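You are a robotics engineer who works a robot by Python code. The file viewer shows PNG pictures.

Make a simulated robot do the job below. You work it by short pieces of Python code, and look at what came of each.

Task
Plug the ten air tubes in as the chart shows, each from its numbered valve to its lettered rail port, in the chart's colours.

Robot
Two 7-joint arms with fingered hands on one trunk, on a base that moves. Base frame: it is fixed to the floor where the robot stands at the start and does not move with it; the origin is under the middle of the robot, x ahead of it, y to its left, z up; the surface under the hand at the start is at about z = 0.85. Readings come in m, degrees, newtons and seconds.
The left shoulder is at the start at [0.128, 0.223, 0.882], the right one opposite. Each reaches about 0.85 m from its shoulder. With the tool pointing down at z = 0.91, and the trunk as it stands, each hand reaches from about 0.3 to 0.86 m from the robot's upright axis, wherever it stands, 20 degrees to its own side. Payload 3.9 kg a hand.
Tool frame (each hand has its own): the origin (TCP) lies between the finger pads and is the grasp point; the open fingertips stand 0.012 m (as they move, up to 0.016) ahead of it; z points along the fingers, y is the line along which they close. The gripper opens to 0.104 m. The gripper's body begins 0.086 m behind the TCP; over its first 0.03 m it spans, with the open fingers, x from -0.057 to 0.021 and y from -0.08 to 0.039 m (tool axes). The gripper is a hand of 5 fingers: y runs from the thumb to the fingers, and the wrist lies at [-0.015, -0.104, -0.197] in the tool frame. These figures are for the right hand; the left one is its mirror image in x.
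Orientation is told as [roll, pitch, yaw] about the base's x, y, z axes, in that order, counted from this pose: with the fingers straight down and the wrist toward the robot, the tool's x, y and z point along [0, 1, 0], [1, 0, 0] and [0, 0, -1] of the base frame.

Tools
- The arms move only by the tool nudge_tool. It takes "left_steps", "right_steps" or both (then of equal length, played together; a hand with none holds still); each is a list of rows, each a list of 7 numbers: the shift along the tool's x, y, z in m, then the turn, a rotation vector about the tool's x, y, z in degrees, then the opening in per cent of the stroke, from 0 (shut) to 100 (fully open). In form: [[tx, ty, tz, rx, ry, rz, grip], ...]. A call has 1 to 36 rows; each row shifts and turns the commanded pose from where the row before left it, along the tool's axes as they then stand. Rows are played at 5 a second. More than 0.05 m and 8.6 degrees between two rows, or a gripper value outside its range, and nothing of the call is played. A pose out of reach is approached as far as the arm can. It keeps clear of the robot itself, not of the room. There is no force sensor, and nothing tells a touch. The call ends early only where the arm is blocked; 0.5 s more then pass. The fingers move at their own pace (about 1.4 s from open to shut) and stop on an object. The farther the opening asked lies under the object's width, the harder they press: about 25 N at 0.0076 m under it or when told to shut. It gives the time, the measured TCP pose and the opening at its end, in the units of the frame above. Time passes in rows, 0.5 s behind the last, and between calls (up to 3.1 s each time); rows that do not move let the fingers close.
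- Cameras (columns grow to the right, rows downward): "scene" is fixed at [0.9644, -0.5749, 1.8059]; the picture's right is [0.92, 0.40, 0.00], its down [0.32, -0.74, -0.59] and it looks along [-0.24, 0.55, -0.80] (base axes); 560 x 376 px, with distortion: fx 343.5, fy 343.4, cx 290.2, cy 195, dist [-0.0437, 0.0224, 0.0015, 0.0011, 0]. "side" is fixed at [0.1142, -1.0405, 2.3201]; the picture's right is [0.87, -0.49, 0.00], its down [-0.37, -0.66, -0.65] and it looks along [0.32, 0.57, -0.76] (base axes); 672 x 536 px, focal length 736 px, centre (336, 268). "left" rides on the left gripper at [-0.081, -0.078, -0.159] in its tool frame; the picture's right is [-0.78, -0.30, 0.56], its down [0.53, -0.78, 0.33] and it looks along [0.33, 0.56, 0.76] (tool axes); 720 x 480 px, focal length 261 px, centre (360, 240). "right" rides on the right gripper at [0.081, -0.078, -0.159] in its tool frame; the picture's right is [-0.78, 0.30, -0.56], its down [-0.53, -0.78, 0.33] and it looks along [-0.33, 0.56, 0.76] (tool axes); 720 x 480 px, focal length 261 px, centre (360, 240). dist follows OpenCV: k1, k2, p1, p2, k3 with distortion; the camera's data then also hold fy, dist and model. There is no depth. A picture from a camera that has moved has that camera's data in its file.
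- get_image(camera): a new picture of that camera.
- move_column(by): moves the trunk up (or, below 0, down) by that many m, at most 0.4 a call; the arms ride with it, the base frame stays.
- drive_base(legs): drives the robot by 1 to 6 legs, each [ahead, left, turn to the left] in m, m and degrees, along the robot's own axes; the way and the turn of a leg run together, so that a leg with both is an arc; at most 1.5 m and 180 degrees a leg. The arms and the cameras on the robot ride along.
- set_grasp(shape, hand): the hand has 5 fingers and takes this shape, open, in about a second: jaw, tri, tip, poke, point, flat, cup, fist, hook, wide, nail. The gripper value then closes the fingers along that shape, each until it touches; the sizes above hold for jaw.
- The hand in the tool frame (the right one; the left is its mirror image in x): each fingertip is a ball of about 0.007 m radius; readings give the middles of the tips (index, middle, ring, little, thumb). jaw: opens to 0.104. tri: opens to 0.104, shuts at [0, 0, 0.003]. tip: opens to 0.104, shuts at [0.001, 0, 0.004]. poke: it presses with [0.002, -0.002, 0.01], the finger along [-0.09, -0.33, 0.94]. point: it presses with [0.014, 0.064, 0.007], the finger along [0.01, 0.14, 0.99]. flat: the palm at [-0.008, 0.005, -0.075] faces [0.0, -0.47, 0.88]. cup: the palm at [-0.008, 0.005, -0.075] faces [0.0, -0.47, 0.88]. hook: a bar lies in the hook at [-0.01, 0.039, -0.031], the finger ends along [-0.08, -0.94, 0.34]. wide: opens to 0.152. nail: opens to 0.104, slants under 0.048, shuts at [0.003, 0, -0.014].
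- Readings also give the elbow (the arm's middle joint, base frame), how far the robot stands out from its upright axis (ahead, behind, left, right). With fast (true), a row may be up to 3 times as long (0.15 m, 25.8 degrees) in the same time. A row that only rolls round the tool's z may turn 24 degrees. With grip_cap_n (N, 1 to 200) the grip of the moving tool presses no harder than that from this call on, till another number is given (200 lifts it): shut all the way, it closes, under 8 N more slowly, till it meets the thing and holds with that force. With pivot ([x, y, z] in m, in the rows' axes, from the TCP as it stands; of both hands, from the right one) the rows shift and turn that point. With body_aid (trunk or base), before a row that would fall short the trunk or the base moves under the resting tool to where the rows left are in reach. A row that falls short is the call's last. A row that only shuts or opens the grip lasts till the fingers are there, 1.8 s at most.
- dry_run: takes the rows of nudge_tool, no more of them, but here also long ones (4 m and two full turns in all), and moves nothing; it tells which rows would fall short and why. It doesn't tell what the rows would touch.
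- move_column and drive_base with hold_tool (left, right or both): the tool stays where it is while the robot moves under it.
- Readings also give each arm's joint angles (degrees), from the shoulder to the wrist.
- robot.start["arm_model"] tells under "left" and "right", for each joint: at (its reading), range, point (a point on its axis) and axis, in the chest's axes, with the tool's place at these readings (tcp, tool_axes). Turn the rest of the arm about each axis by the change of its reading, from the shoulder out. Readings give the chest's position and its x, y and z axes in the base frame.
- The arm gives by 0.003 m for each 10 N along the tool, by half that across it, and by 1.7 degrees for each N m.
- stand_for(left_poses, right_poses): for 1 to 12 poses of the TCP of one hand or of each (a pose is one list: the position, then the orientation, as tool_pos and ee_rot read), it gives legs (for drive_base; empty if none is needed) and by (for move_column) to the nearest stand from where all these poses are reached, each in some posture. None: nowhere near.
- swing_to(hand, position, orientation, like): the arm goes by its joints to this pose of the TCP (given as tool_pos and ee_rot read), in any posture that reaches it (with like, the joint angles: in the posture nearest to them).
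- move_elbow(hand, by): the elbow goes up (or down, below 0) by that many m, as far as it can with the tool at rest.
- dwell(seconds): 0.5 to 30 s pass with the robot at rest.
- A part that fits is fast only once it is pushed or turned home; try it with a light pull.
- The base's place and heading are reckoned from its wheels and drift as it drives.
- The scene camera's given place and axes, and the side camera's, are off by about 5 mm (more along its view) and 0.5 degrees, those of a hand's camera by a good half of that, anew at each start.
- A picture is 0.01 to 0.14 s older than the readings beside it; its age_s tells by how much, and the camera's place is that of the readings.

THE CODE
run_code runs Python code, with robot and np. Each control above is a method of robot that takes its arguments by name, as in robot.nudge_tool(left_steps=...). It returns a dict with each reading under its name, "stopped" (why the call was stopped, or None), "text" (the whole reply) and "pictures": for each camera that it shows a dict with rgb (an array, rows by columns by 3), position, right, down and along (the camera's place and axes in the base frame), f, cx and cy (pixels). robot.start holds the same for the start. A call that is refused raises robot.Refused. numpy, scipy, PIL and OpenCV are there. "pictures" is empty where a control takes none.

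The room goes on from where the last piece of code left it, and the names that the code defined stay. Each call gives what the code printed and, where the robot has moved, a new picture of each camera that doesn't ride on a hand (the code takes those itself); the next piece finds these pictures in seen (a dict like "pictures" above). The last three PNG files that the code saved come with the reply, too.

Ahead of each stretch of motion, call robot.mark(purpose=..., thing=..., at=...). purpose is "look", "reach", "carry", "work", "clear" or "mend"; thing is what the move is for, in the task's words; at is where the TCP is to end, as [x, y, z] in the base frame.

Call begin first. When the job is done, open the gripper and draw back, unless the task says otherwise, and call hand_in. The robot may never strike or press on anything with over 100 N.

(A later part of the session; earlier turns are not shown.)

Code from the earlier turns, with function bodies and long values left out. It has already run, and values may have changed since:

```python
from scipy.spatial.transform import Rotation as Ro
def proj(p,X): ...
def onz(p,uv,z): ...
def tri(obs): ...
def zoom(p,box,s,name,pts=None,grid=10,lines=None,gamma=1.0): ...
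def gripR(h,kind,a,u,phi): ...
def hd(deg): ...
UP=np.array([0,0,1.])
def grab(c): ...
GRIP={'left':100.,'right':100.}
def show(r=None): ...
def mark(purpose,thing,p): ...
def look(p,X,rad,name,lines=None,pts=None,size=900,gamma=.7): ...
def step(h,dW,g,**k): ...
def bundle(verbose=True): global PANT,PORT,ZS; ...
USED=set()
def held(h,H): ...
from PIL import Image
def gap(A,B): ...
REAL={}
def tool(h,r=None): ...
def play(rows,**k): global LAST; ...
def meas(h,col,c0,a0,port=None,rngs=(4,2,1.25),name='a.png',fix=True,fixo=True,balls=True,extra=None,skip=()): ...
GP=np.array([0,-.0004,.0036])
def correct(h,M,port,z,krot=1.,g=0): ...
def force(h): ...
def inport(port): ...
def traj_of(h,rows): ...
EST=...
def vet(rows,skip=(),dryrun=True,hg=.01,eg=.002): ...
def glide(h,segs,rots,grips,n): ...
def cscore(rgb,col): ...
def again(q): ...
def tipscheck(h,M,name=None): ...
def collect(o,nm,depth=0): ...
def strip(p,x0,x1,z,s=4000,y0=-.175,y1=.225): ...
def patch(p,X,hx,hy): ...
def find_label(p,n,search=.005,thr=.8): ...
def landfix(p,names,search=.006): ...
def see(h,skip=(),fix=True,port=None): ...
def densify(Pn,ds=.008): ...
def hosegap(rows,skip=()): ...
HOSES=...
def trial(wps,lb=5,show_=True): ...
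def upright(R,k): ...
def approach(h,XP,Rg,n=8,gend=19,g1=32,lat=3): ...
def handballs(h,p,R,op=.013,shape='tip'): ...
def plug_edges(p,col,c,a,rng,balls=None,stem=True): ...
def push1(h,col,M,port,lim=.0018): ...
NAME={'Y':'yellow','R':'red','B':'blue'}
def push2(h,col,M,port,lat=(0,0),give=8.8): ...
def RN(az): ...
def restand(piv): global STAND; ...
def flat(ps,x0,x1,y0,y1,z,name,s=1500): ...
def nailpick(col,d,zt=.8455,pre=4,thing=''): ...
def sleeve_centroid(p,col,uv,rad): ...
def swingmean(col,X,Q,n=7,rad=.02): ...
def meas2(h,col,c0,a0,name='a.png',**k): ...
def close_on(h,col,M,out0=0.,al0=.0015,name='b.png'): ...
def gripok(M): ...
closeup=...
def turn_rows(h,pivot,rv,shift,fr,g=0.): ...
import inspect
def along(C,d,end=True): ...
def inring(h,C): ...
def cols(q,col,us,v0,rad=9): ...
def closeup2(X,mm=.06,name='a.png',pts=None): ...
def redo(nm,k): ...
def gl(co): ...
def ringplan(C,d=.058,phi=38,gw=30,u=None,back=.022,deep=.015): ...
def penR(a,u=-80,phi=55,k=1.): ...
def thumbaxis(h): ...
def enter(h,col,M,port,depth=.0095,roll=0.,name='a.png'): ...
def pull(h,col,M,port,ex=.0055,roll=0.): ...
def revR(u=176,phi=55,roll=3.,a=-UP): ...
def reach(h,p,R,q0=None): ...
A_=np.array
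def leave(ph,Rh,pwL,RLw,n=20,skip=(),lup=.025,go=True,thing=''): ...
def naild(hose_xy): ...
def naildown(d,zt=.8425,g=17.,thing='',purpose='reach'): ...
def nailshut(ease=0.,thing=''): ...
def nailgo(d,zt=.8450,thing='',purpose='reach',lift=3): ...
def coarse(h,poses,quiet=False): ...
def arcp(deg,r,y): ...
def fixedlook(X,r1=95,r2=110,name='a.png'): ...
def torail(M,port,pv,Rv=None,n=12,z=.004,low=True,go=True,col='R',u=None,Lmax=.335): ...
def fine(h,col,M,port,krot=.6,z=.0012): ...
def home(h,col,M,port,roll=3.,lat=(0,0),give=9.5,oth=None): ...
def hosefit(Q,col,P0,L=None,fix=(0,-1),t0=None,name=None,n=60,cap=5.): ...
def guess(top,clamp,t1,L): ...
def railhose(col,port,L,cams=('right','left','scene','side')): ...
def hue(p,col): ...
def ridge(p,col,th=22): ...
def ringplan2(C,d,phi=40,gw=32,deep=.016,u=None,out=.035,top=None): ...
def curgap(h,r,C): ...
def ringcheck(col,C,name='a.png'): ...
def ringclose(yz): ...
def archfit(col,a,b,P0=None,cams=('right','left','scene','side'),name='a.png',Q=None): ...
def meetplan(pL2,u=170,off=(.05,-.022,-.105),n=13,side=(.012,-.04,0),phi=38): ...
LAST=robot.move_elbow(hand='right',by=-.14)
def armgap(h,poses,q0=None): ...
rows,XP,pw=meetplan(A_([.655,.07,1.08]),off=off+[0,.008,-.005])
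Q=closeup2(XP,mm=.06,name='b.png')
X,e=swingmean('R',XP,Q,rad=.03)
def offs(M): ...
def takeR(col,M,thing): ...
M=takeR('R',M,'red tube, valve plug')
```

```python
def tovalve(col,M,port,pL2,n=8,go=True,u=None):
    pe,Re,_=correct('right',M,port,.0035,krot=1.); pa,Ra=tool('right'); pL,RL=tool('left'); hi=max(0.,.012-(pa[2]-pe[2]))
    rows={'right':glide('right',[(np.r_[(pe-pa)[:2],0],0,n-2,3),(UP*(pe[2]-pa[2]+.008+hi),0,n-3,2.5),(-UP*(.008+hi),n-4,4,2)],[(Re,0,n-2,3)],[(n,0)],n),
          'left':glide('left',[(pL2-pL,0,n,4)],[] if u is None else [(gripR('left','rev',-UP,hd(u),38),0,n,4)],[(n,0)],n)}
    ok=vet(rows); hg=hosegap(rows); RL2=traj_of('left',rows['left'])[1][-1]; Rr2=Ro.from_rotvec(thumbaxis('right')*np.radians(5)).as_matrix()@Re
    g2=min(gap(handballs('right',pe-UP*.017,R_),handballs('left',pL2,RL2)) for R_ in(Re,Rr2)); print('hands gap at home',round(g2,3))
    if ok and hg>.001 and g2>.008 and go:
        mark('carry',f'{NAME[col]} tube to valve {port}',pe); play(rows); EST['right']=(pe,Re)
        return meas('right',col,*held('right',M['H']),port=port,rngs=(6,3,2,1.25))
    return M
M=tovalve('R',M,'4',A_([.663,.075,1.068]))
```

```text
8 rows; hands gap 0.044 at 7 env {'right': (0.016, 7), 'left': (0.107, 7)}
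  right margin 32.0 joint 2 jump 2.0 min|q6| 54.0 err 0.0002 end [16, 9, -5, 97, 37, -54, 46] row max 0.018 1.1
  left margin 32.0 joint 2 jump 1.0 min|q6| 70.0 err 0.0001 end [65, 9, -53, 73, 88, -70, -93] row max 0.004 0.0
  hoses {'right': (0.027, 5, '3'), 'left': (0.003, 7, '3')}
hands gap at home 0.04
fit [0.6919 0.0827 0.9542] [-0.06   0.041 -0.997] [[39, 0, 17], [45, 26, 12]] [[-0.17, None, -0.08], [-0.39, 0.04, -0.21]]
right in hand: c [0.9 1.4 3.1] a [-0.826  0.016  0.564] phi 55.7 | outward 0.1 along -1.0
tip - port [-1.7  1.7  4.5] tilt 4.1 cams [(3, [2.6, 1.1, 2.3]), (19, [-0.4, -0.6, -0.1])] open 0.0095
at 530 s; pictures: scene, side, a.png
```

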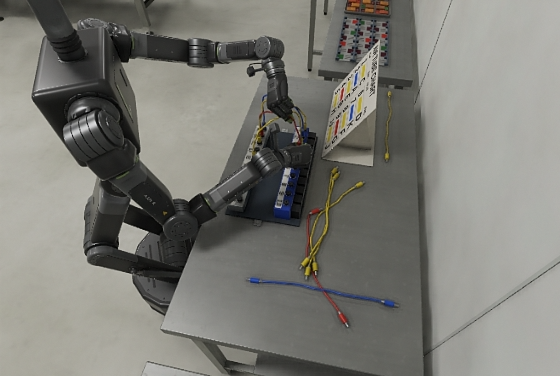

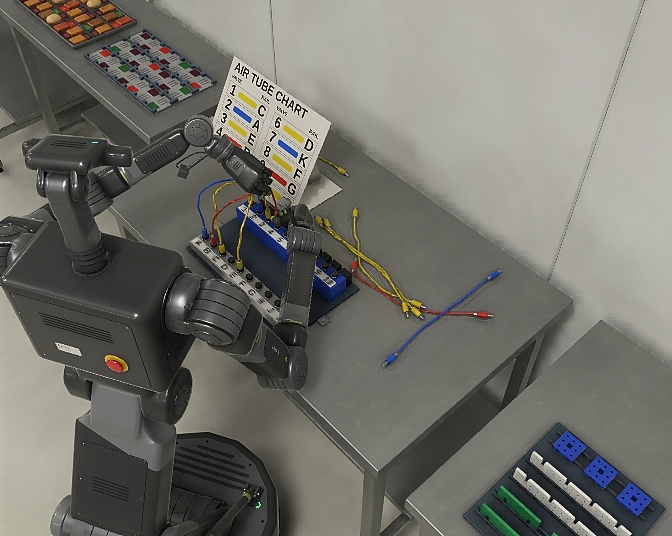

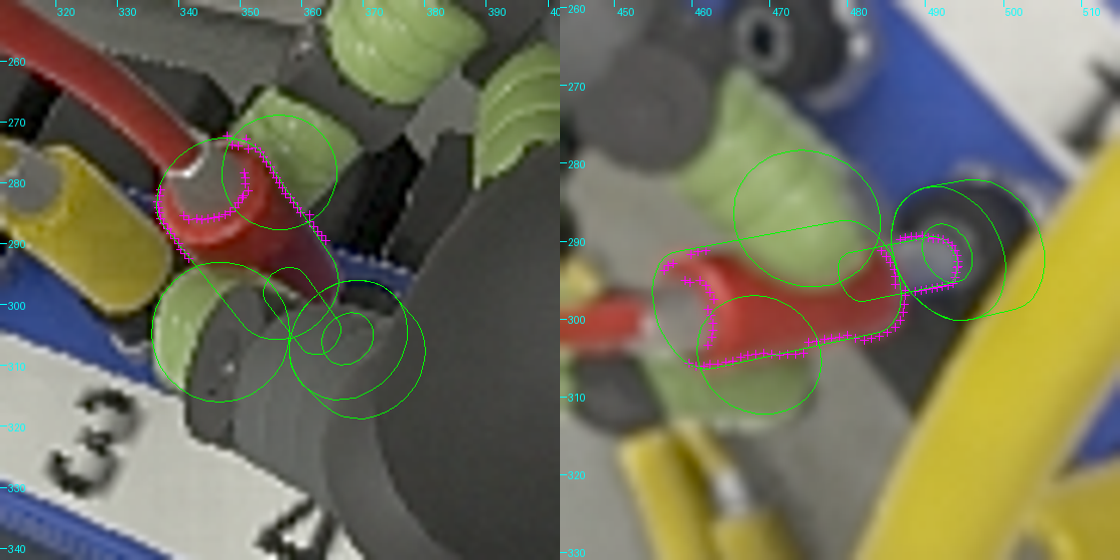

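```python
M=fine('right','R',M,'4',krot=.9,z=.0015)
```

```text
fit [0.693  0.0822 0.9522] [-0.022  0.009 -1.   ] [[38, 0, 17], [45, 23, 12]] [[-0.22, None, 0.1], [-0.26, -0.03, -0.44]]
right in hand: c [1.2 1.8 2.7] a [-0.823  0.003  0.568] phi 55.4 | outward -0.1 along -1.5
tip - port [0.2 0.4 2.3] tilt 1.4 cams [(3, [2.1, 0.7, 0.8]), (19, [-0.2, -1.8, 0.5])] open 0.0084
at 531 s; pictures: scene, side, a.png
```

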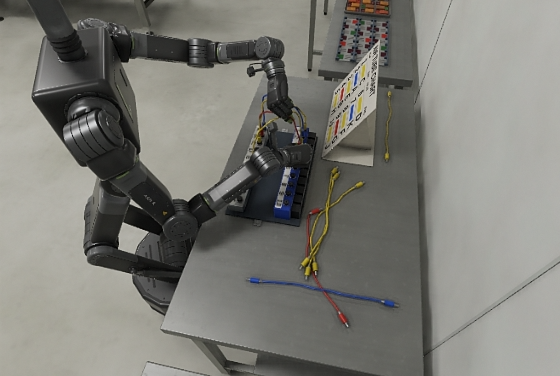

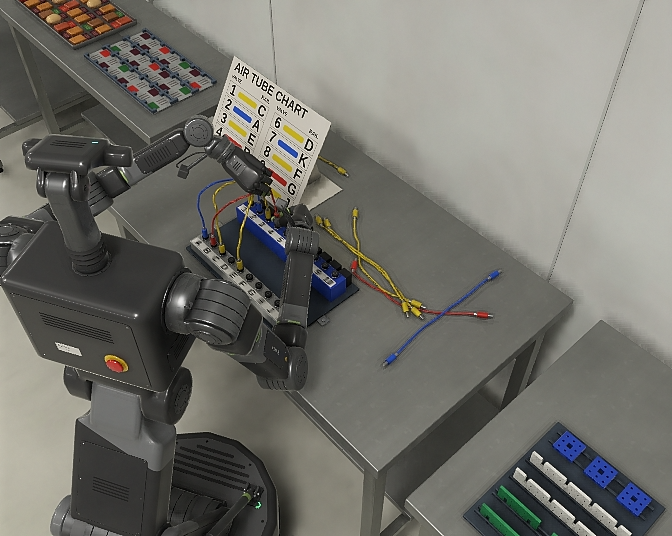

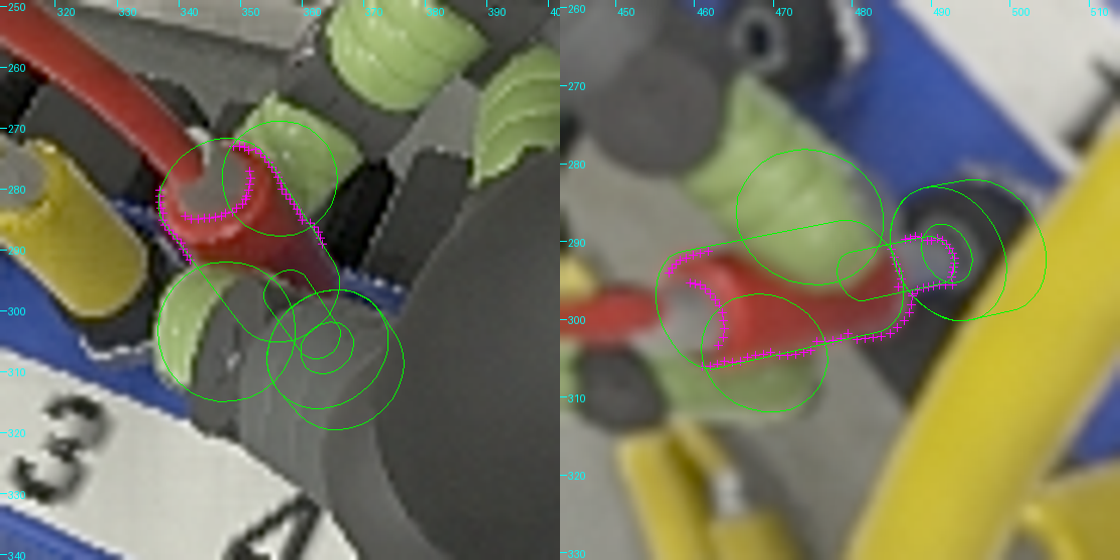

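```python
def insert(h,col,M,port,roll,lat=(0,0),oth=None):
    M=enter(h,col,M,port,depth=.0085,roll=roll*.2)
    if M['err'][2]<-.0045 and np.linalg.norm(M['err'][:2])<.002 and abs(offs(M)[0])<.003: M=home(h,col,M,port,roll=roll*.8,lat=lat,oth=oth)
    else: print('not pushed home')
    return M
M=insert('right','R',M,'4',5.)
```

```text
fit [0.6929 0.0818 0.9464] [-0.049  0.024 -0.999] [[35, 0, 17], [44, 0, 12]] [[-0.1, None, -0.32], [-0.05, None, -0.34]]
right in hand: c [2.  1.7 3.1] a [-0.812 -0.046  0.581] phi 54.4 | outward 0.7 along -2.0
tip - port [-0.5  0.4 -3.4] tilt 3.1 cams [(4, [2.3, 0.2, 1.6]), (18, [0.9, -0.6, 0.0])] open 0.0085
give [ 0.7 -0.8  4.6] turn [ 0.2  -0.43  0.05]
not pushed home
at 533 s; pictures: scene, side, a.png
```

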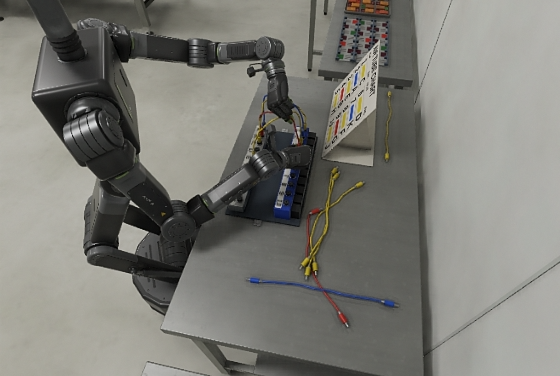

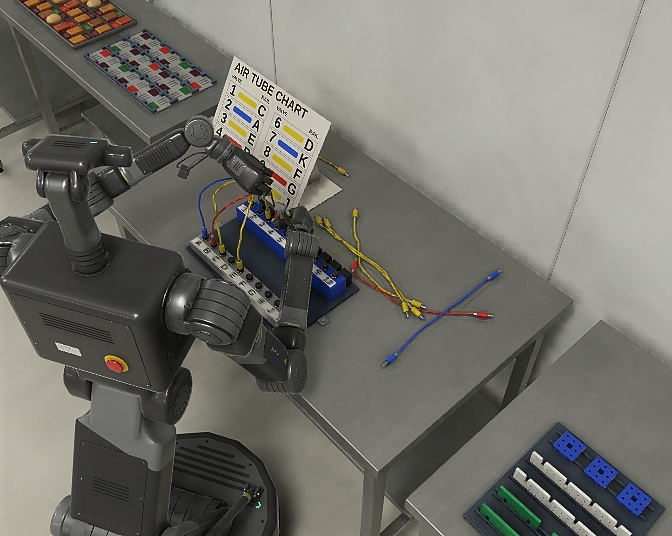

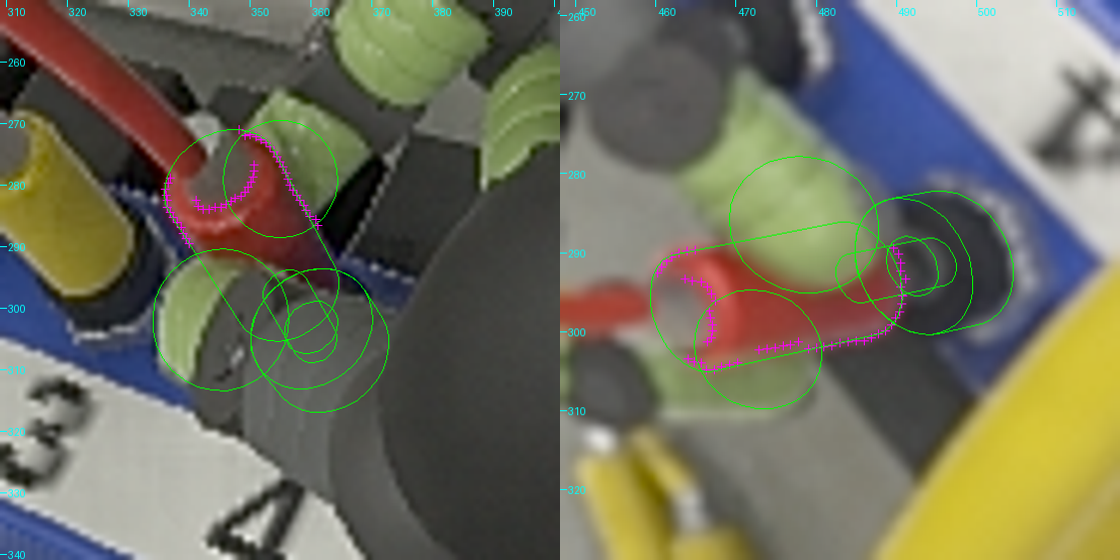

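```python
M=meas('right','R',M['c'],M['a'],port='4',fix=False,fixo=False,name=None); M['give']=force('right'); closeup(M,'4',mm=.013); print(np.array(LAST['right_fingertips'])[[0,4]].tolist())
```

```text
fit [0.6923 0.0814 0.9459] [-0.009  0.04  -0.999] [[33, 0, 17], [44, 0, 12]] [[-0.07, None, -0.31], [-0.15, None, -0.54]]
right in hand: c [1.6 1.5 2.9] a [-0.807 -0.003  0.591] phi 53.8 | outward 0.4 along -1.7
tip - port [-0.1  0.4 -3.9] tilt 2.4 cams [(4, [2.4, 0.1, 1.7]), (18, [1.1, -0.7, 0.1])] open 0.0085
give [ 0.3 -0.8  4.3] turn [ 0.13 -0.37  0.09]
[[0.0009, 0.0108, 0.004], [0.0029, -0.0097, 0.0023]]
at 537 s; pictures: b.png
```

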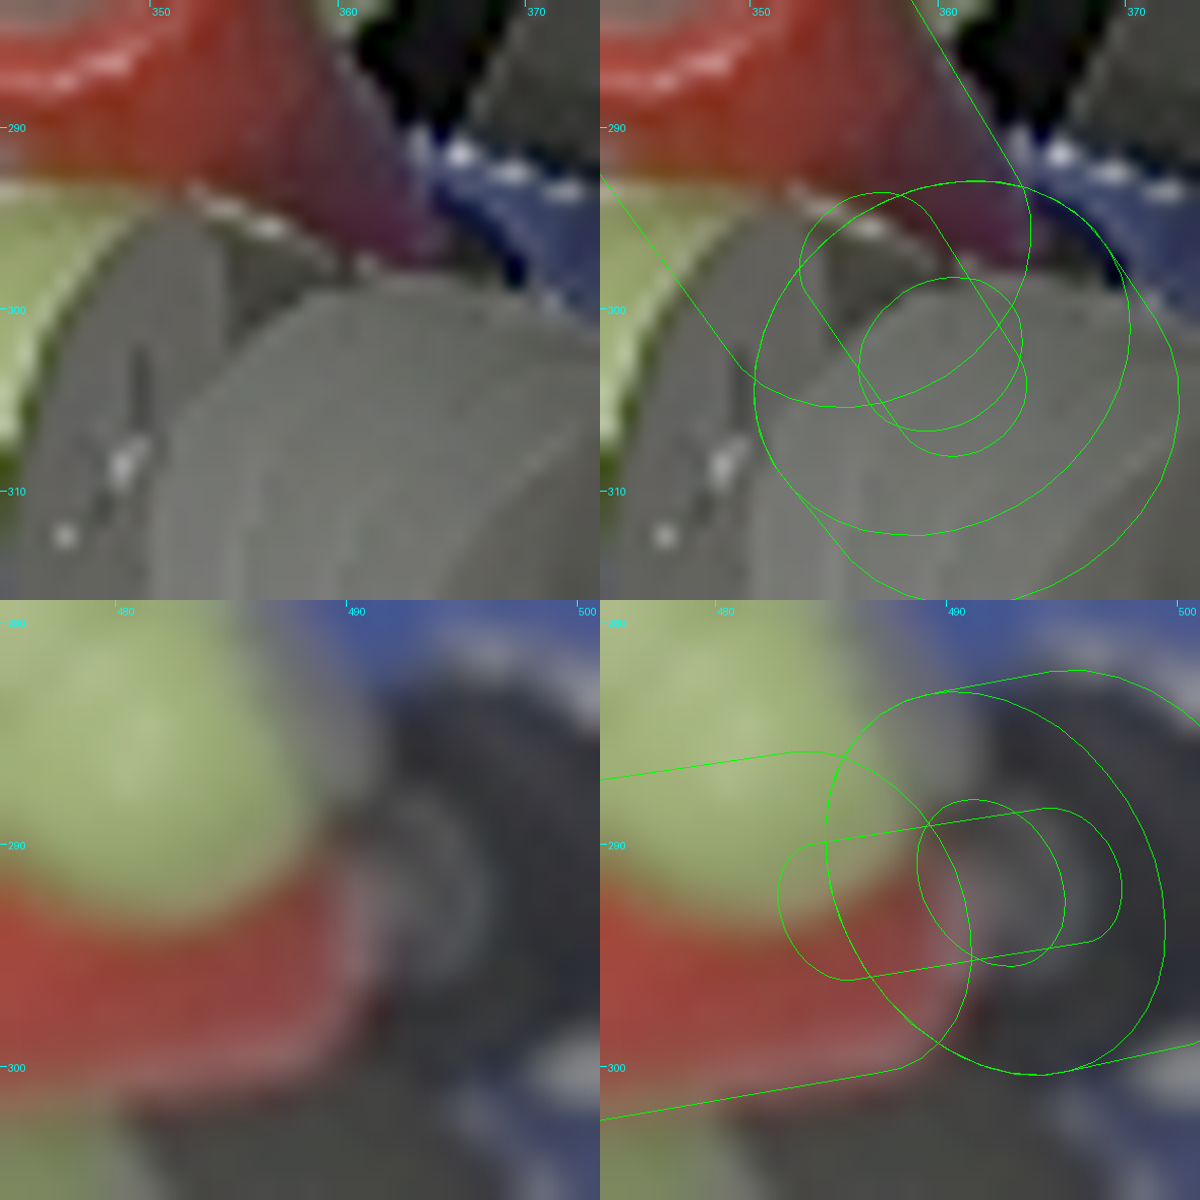

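```python
force('left'); print(tool('left')[0],REAL['left'][0],np.array(LAST['left_fingertips'])[[0,4]].tolist())
ims=[Image.fromarray(q_['rgb']).resize((900,600),Image.LANCZOS) for q_ in M['Q']]; W_=Image.new('RGB',(1800,600)); [W_.paste(i,(900*j,0)) for j,i in enumerate(ims)]; W_.save('a.png')
qd=grab('side'); look(qd,A_([.62,.11,1.0]),60,'b.png',size=700)
```

```text
give [ 0.5 -0.4 -0.7] turn [-0.01  0.03 -0.01]
[0.6628 0.0753 1.0675] [0.6633 0.075  1.0668] [[-0.0019, 0.002, 0.0037], [-0.0008, -0.0085, 0.0034]]
at 537 s; pictures: a.png, b.png
```

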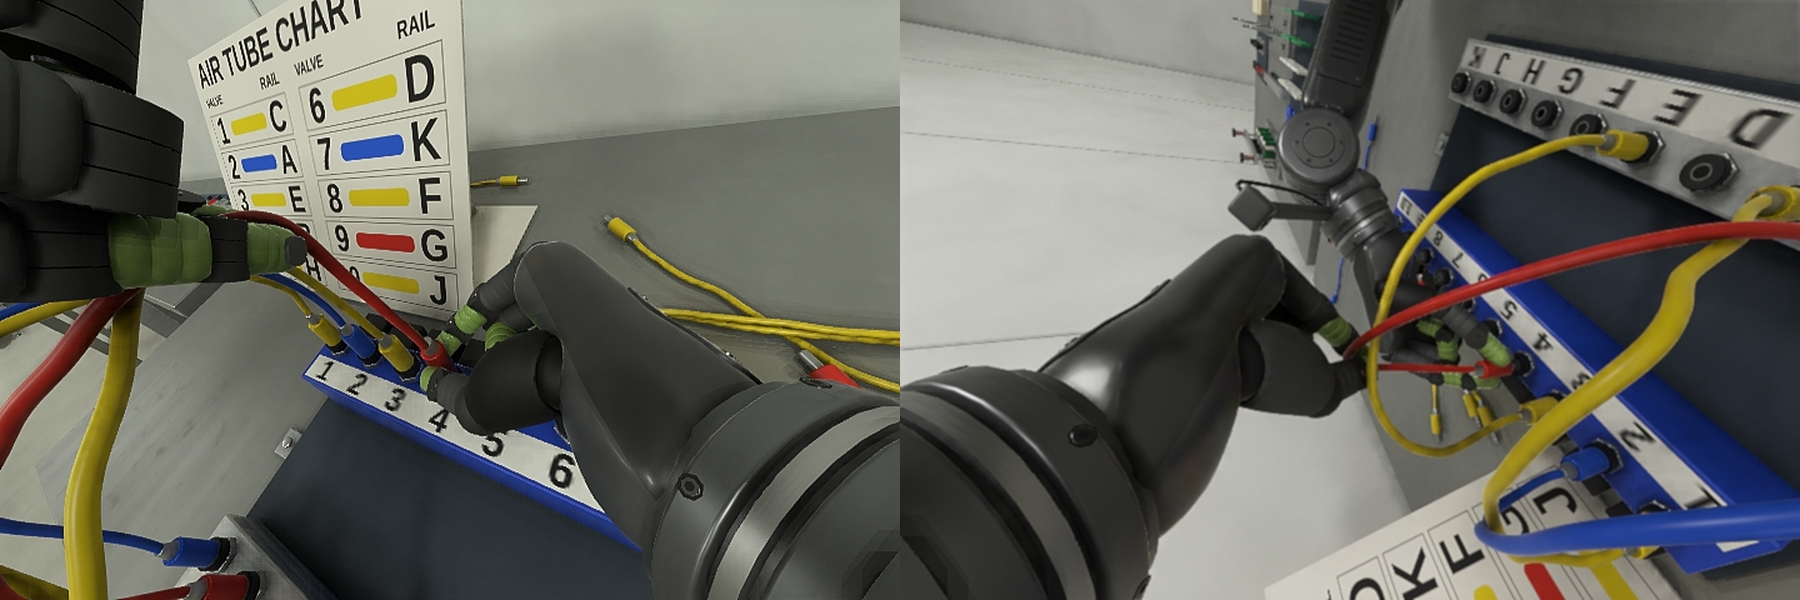

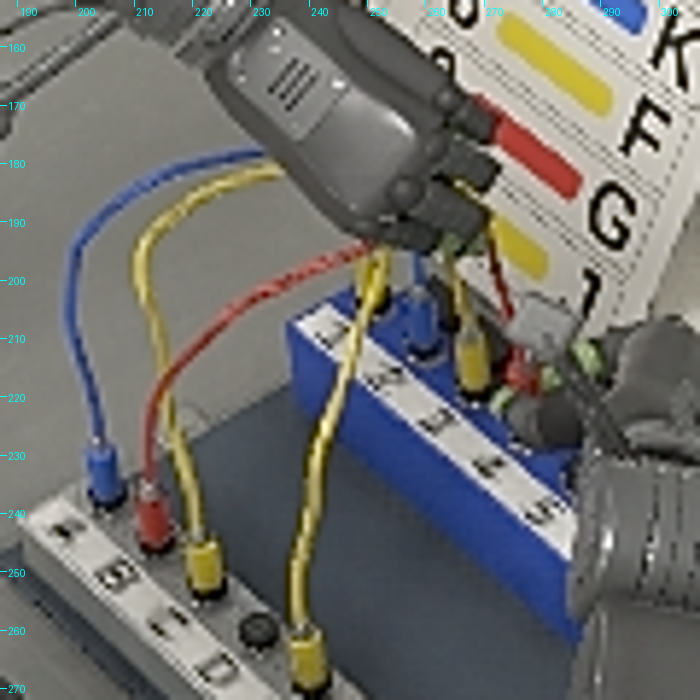

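```python
h='right'; pa,Ra=tool(h)
rows={'left':[[0,0,0,0,0,0,24.]]+[step('left',(0,0,0),24.)]*4,'right':[step(h,(0,0,0),0)]+turn_rows(h,pa+Ra@GP,thumbaxis(h)*4,(-.0006,.0008,-.0135),[.24,.3,.27,.19])}
play(rows); M=meas(h,'R',PORT['4']+UP*.0145,-UP,port='4',fix=False,fixo=False,extra=inport('4'),name='b.png',rngs=(6,3,2,1.25)); M['give']=force(h); print(np.array(LAST['right_fingertips'])[[0,4]].tolist())
```

```text
fit [0.6915 0.0823 0.9371] [ 0.004  0.013 -1.   ] [[41, 0, 16], [46, 0, 13]] [[0.02, None, -0.08], [0.08, None, -0.09]]
right in hand: c [2.7 1.8 2.5] a [-0.822 -0.065  0.566] phi 55.5 | outward 0.6 along -3.0
tip - port [ -0.6   0.6 -12.7] tilt 0.8 cams [(3, [1.9, 0.3, 1.8]), (16, [-0.5, -0.9, 0.0])] open 0.0083
give [ 0.  -1.   7.8] turn [ 0.14 -0.43 -0.05]
[[0.0015, 0.011, 0.0044], [0.0026, -0.0112, 0.0019]]
at 540 s; pictures: scene, side, b.png
```

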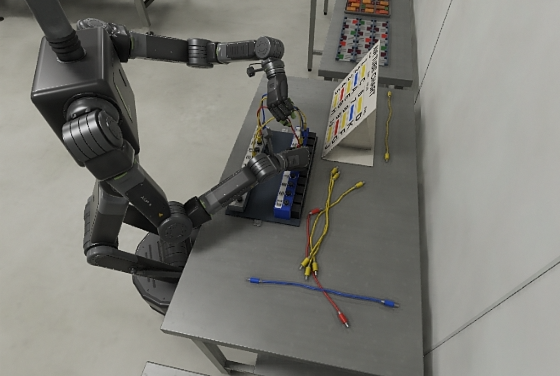

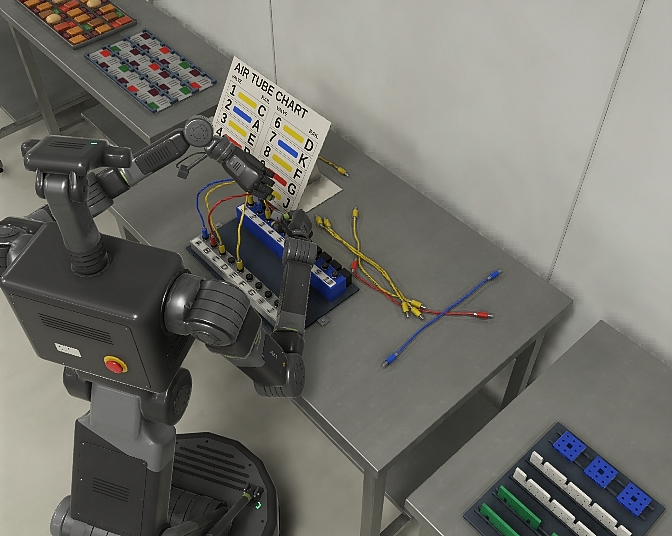

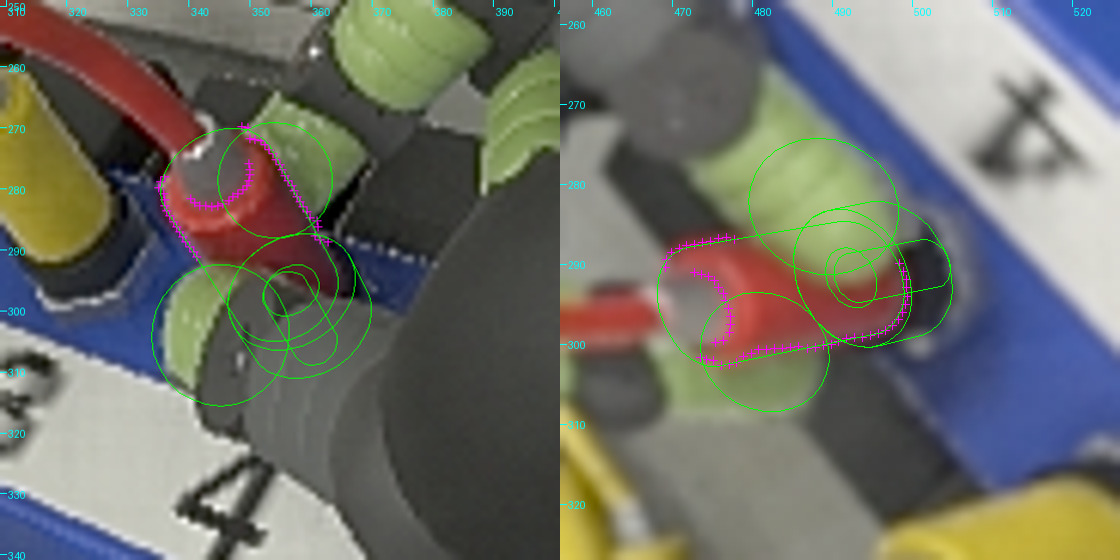

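```python
M=pull('right','R',M,'4',roll=-4.); USED.add('4')
qs=grab('scene'); qs['rgb']=np.mean([again(qs)['rgb'].astype(float) for i in range(5)],0).astype(np.uint8); qd=grab('side'); qd['rgb']=np.mean([again(qd)['rgb'].astype(float) for i in range(5)],0).astype(np.uint8)
a_=zoom(qs,(270,160,380,330),5.3,None,gamma=.8); b_=zoom(qd,(305,195,455,345),6,None,gamma=.8); W_=Image.new('RGB',(a_.width+b_.width,901)); W_.paste(a_,(0,0)); W_.paste(b_,(a_.width,0)); W_.save('a.png')
```

```text
fit [0.6908 0.082  0.9374] [ 0.028  0.041 -0.999] [[40, 0, 17], [47, 0, 12]] [[-0.14, None, -0.24], [0.09, None, -0.15]]
right in hand: c [-0.7  1.6  3.4] a [-0.805  0.042  0.592] phi 53.7 | outward -0.6 along 0.6
tip - port [ -0.6   1.  -12.4] tilt 2.9 cams [(3, [2.6, -0.0, 1.5]), (16, [0.6, -0.4, 0.1])] open 0.0076
give [-0.8 -0.1 -1.7] turn [-0.38  0.02 -0.12]
at 542 s; pictures: scene, side, c.png, a.png
```

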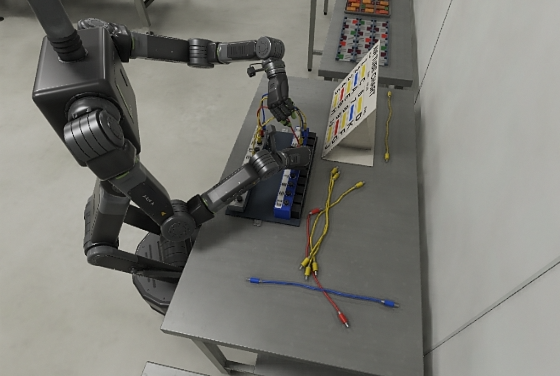

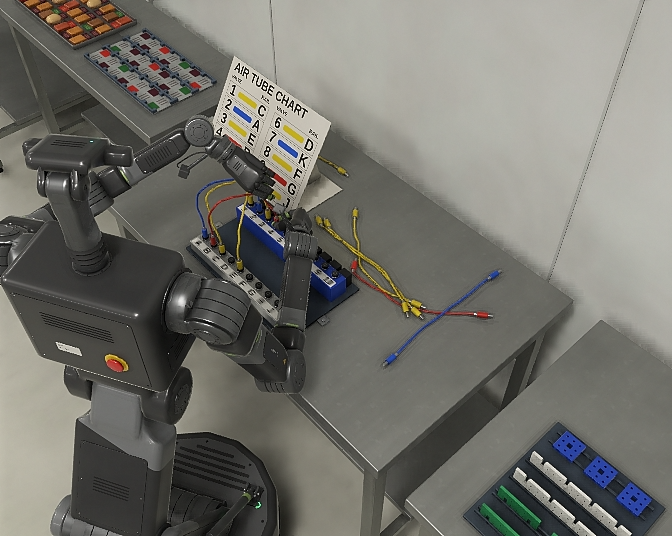

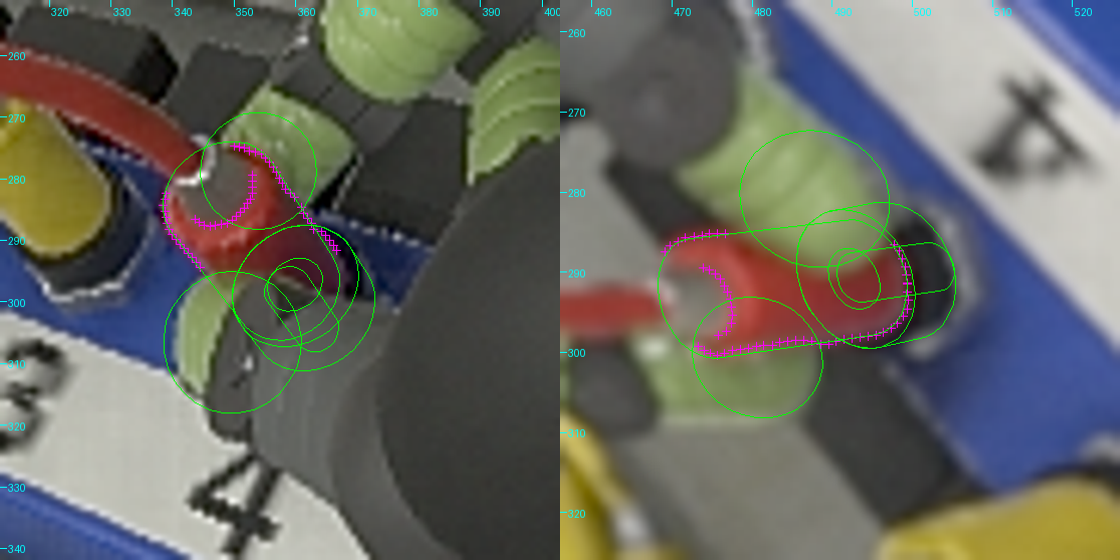

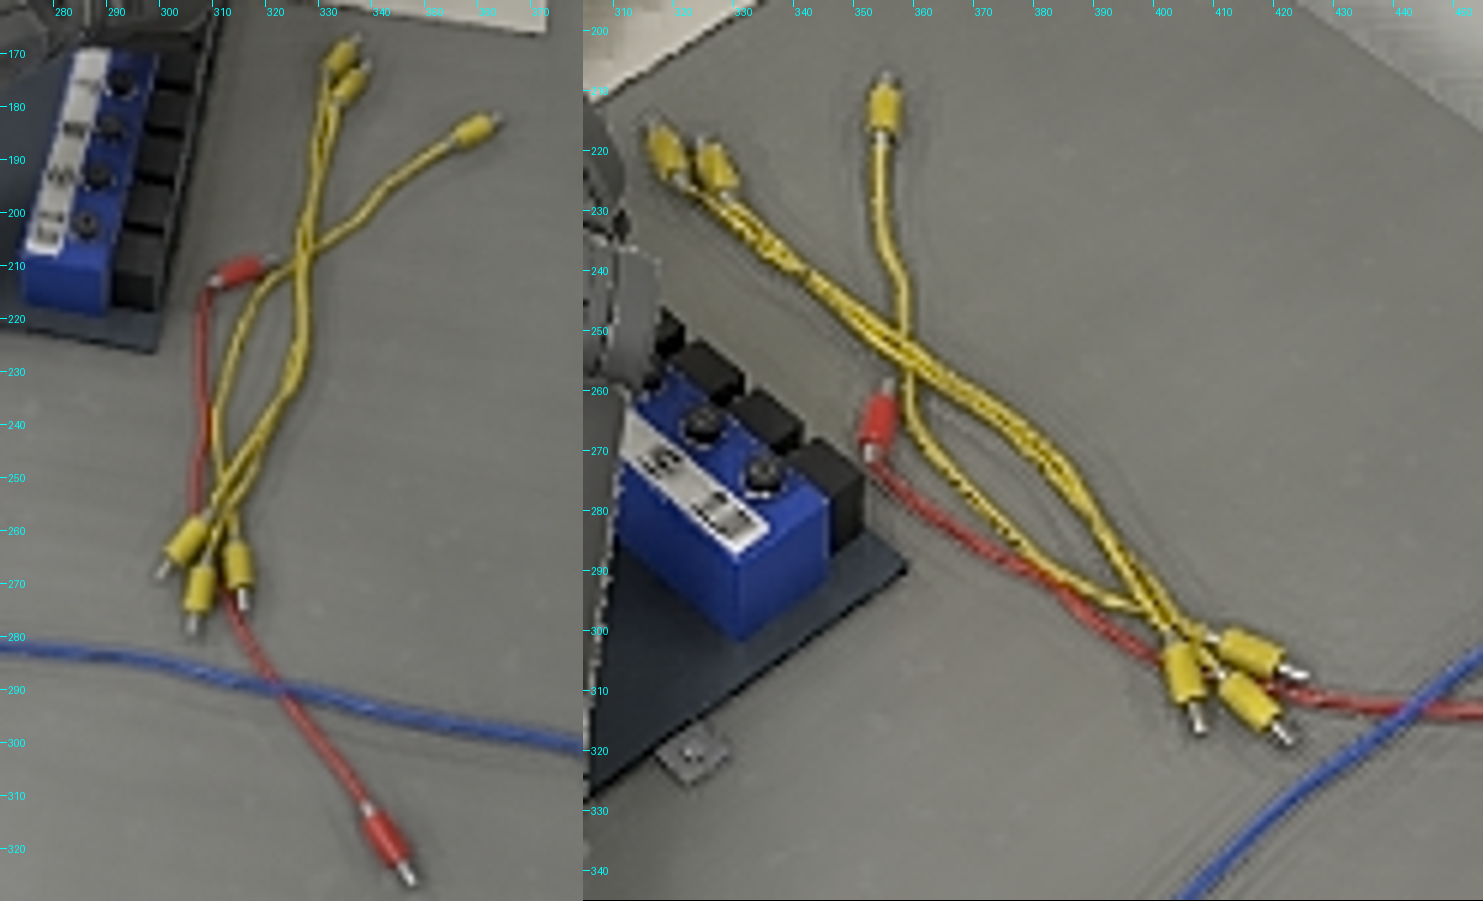

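```python
HOSES['4']=archfit('R','B','4',name='a.png'); print(HOSES['4'][::8].round(3))
for n_,u1,u2 in[('Y2b',(304.8,262),(405.2,307)),('Y3b',(307.6,271),(416.3,312.7)),('Y4b',(315,266.5),(416.5,303.5)),('Ya1',(334.3,170.5),(319,221)),('Ya2',(335.8,175.8),(327,223.3)),('Y4a',(359.3,184.3),(355.3,213.2)),('R2a',(315,211),(354,265.3))]:
    X,res=tri([(qs,A_(u1,float)),(qd,A_(u2,float))]); print(n_,X.round(3),onz(qs,A_(u1,float),.857).round(3)[:2],onz(qd,A_(u2,float),.857).round(3)[:2])
RL5=revR(177); XP=A_([.525,-.072,.995]); pwL=XP-RL5@GP-RL5[:,2]*.048; ph=A_([.778,-.288,.897])
sv=GRIP['right']; GRIP['right']=100; rows,ok=leave(ph,RN(62),pwL,RL5,skip=('4',),lup=.04,go=False); GRIP['right']=sv
```

```text
length 0.348 seen [31, 47, 41, 39]
[[0.537 0.158 0.934]
 [0.531 0.154 0.982]
 [0.536 0.143 1.027]
 [0.563 0.127 1.061]
 [0.605 0.105 1.071]
 [0.643 0.089 1.053]
 [0.669 0.081 1.016]
 [0.687 0.081 0.973]]
Y2b [ 0.78  -0.31   0.867] [ 0.779 -0.306] [ 0.786 -0.305]
Y3b [ 0.792 -0.336  0.859] [ 0.792 -0.333] [ 0.794 -0.336]
Y4b [ 0.812 -0.318  0.863] [ 0.812 -0.314] [ 0.815 -0.316]
Ya1 [0.825 0.069 0.859] [0.826 0.074] [0.826 0.069]
Ya2 [0.834 0.044 0.862] [0.834 0.05 ] [0.837 0.048]
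Y4a [0.919 0.021 0.862] [0.92  0.027] [0.922 0.024]
R2a [ 0.783 -0.12   0.862] [ 0.783 -0.116] [ 0.786 -0.116]
20 rows; hands gap 0.029 at 0 env {'right': (0.008, 0), 'left': (0.104, 0)}
  right margin 24.0 joint 6 jump 6.0 min|q6| 49.0 err 0.0001 end [13, 39, -5, 99, 8, -91, 62] row max 0.034 4.8
  left margin 13.0 joint 4 jump 7.0 min|q6| 52.0 err 0.0001 end [40, 20, -70, 129, 34, -52, -49] row max 0.027 2.1
  hoses {'right': (0.055, 0, '3'), 'left': (-0.0, 0, '3')}
at 542 s; pictures: scene, side, a.png
```

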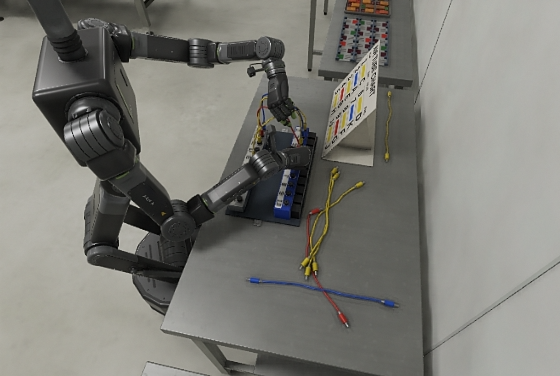

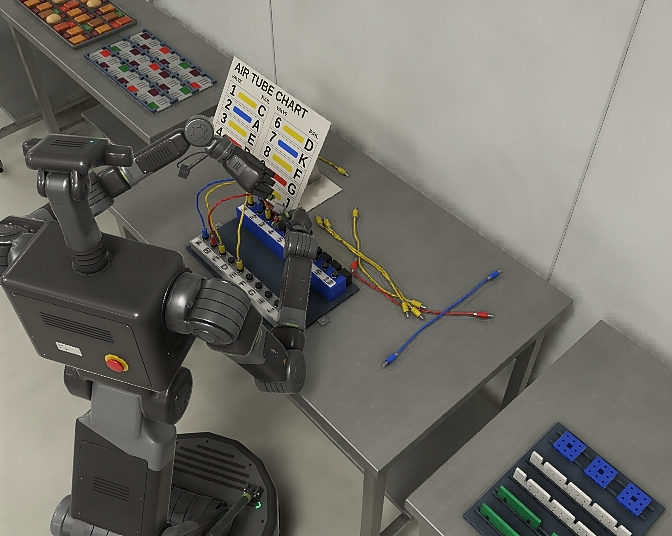

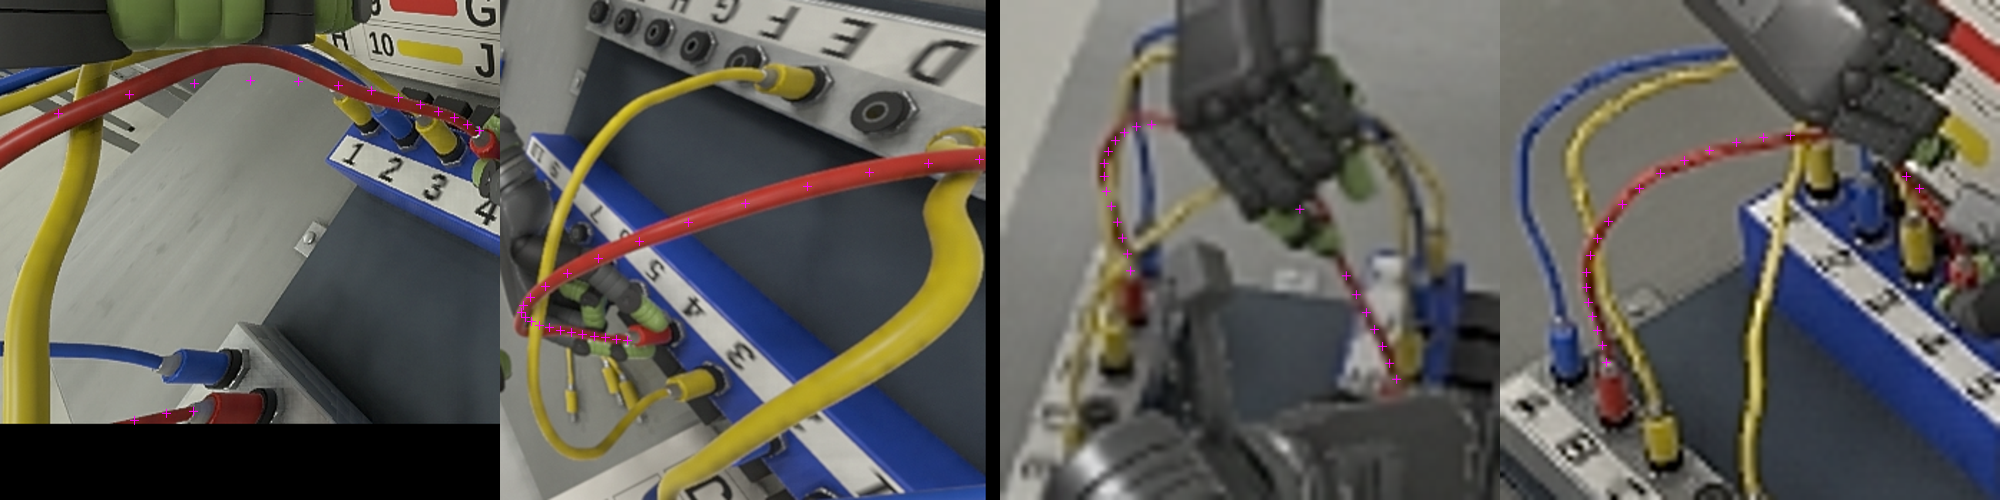

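```python
def leave(ph,Rh,pwL,RLw,n=20,skip=(),lup=.04,go=True,thing='',gR=17):
    pL,RL=tool('left'); pa,Ra=tool('right'); gL=max(GRIP['left'],24)
    rows={'right':glide('right',[(-Ra[:,2]*.06+UP*.03,0,7,3.5),(np.r_[(ph-pa+Ra[:,2]*.06)[:2],0],2,n-5,5),(UP*(ph[2]-pa[2]+Ra[2,2]*.06-.03),n-11,11,5)],[(Rh,1,n-2,4)],[(3,100),(12,gR),(n,gR)],n),
      'left':glide('left',[(-RL[:,2]*.03+UP*lup,0,7,3.5),(np.r_[(pwL-pL+RL[:,2]*.03)[:2],0],4,n-7,5),(UP*(pwL[2]-pL[2]+RL[2,2]*.03-lup),n-8,8,4)],[(RLw,4,n-6,5)],[(1,gL),(7,gL),(n,45)],n)}
    ok=vet(rows,skip=skip); hg=hosegap(rows,skip=skip); Tj=traj_of('left',rows['left'])
    g2=min(gap(handballs('left',p,R,w[6]*.00104),np.c_[H,np.full(len(H),.0025)]) for p,R,w in list(zip(*Tj,rows['left']))[5:] for H in HOSES.values()); print('  left later',round(g2,3),'arm',min(armgap('left',list(zip(*Tj))),key=lambda x:x[1]),min(armgap('right',list(zip(*traj_of('right',rows['right']))))))
    if ok and g2>.006 and go:
        mark('reach',thing,ph); play(rows); EST['right']=EST['left']=None; show()
    return rows,ok
def rlook(X,r=.06,name='a.png',size=1000,pts=None):
    q=see('right',fix=False); q['rgb']=np.mean([again(q)['rgb'].astype(float) for i in range(3)],0).astype(np.uint8); look(q,X,r*q['f']/np.linalg.norm(X-q['position']),name,size=size,gamma=.75,pts=None if pts is None else proj(q,np.array(pts))); print(q['n'],q['shift'].round(1)); return q
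mark('clear','red tube in valve 4',tool('right')[0])
LAST=robot.set_grasp(shape='nail',hand='right'); GRIP['right']=100; EST['right']=None; EST['left']=None
ph=A_([.795,-.287,.897]); rows,ok=leave(ph,RN(60),pwL,RL5,skip=('4',),thing='yellow tube')
q=rlook(A_([.80,-.27,.857]),r=.085)
```

```text
20 rows; hands gap 0.032 at 0 env {'right': (0.01, 0), 'left': (0.108, 0)}
  right margin 24.0 joint 6 jump 6.0 min|q6| 49.0 err 0.0001 end [17, 38, -6, 94, 7, -91, 62] row max 0.034 4.8
  left margin 13.0 joint 4 jump 7.0 min|q6| 52.0 err 0.0001 end [40, 20, -69, 128, 35, -52, -50] row max 0.027 2.1
  hoses {'right': (0.056, 0, '3'), 'left': (0.003, 0, '3')}
  left later 0.041 arm (0.228, 0.11) (0.06, 0.124)
left: p [ 0.4824 -0.0689  1.0255] open 0.046 q [40.2, 20.5, -69.9, 128.8, 34.5, -52.4, -48.6] elbow [0.184 0.289 1.03 ]
right: p [ 0.7949 -0.2875  0.8942] open 0.017 q [17.0, 38.3, -6.0, 94.1, 6.8, -89.8, 62.0] elbow [ 0.455 -0.416  1.022]
t 548.3 stopped None chest z 1.2633
0 [0. 0. 0.]
at 548 s; pictures: scene, side, a.png
```

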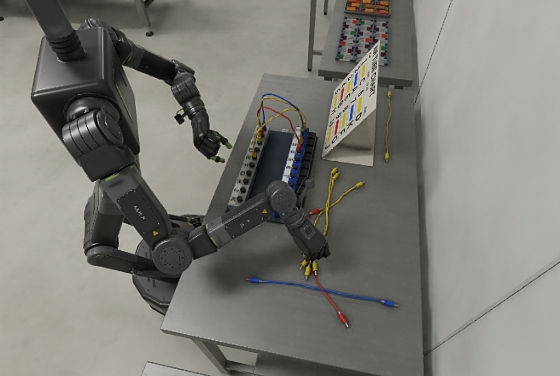

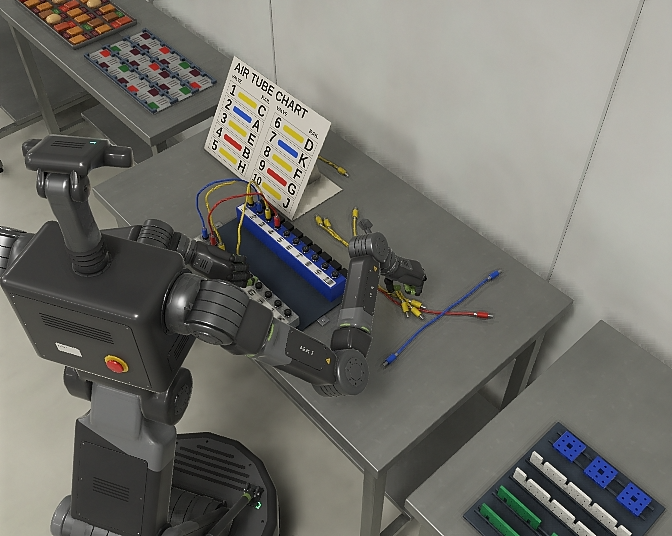

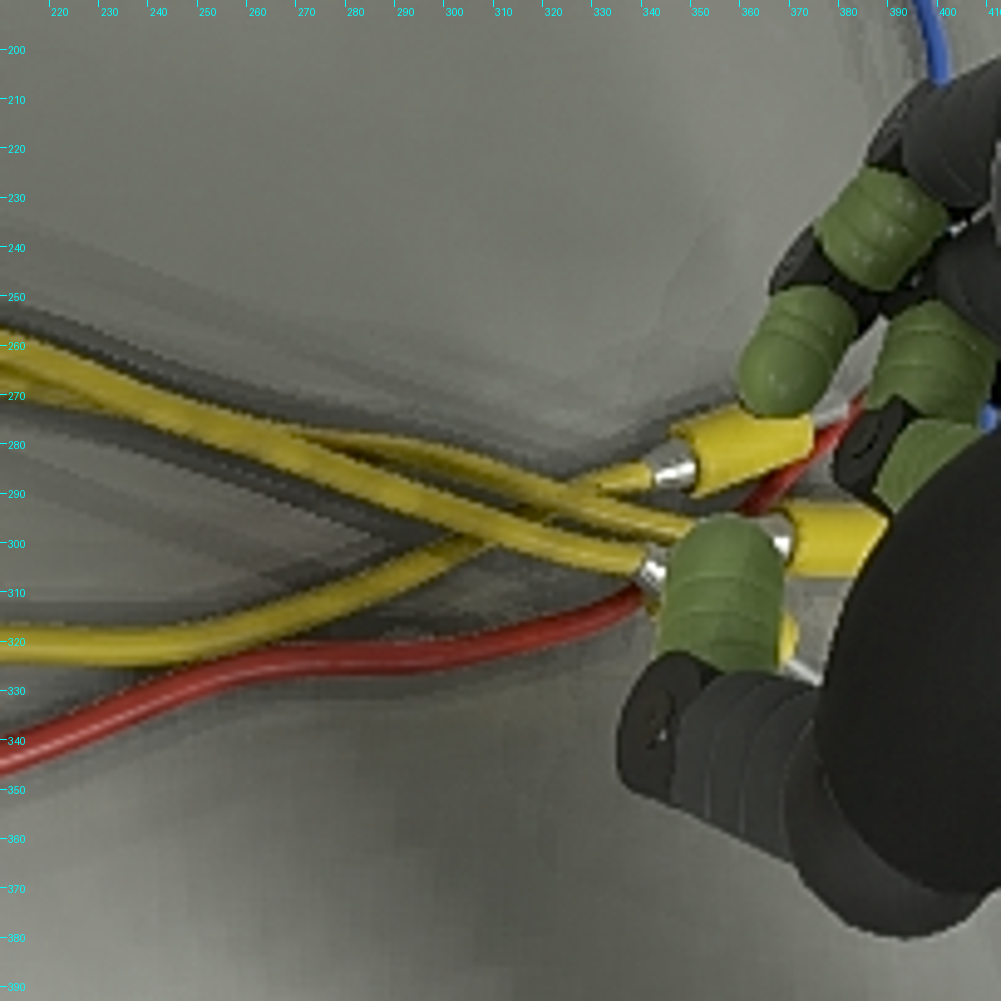

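```python
qA=q; Image.fromarray(q['rgb']).crop((0,130,420,400)).resize((1470,945),Image.LANCZOS).save('a.png')
for uv in[(340,304),(325,301),(310,296.5),(295,290.5),(280,284.5),(265,279),(250,274.5),(235,269),(220,263.5)]: print('Y2',uv,onz(q,A_(uv,float),.859).round(4)[:2],onz(q,A_(uv,float),.864).round(4)[:2])
for uv in[(345,297),(330,293.5),(315,288.5),(300,283),(285,280),(220,268.5)]: print('Y3',uv,onz(q,A_(uv,float),.8535).round(4)[:2],onz(q,A_(uv,float),.858).round(4)[:2])
print(q['position'])
```

```text
Y2 (340, 304) [ 0.7886 -0.2942] [ 0.7881 -0.2913]
Y2 (325, 301) [ 0.7917 -0.2804] [ 0.7911 -0.2779]
Y2 (310, 296.5) [ 0.7959 -0.2676] [ 0.7952 -0.2653]
Y2 (295, 290.5) [ 0.8009 -0.2554] [ 0.8001 -0.2535]
Y2 (280, 284.5) [ 0.8058 -0.2439] [ 0.8048 -0.2423]
Y2 (265, 279) [ 0.81   -0.2329] [ 0.8089 -0.2316]
Y2 (250, 274.5) [ 0.8133 -0.2225] [ 0.8121 -0.2214]
Y2 (235, 269) [ 0.8171 -0.2125] [ 0.8158 -0.2117]
Y2 (220, 263.5) [ 0.8207 -0.203 ] [ 0.8194 -0.2024]
Y3 (345, 297) [ 0.7949 -0.3032] [ 0.7943 -0.3004]
Y3 (330, 293.5) [ 0.7985 -0.2886] [ 0.7978 -0.2862]
Y3 (315, 288.5) [ 0.8031 -0.2749] [ 0.8023 -0.2728]
Y3 (300, 283) [ 0.8078 -0.262 ] [ 0.8069 -0.2602]
Y3 (285, 280) [ 0.8103 -0.2497] [ 0.8094 -0.2482]
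Y3 (220, 268.5) [ 0.8186 -0.2038] [ 0.8175 -0.2033]
[ 0.7678 -0.18    1.0538]
at 548 s; pictures: a.png
```

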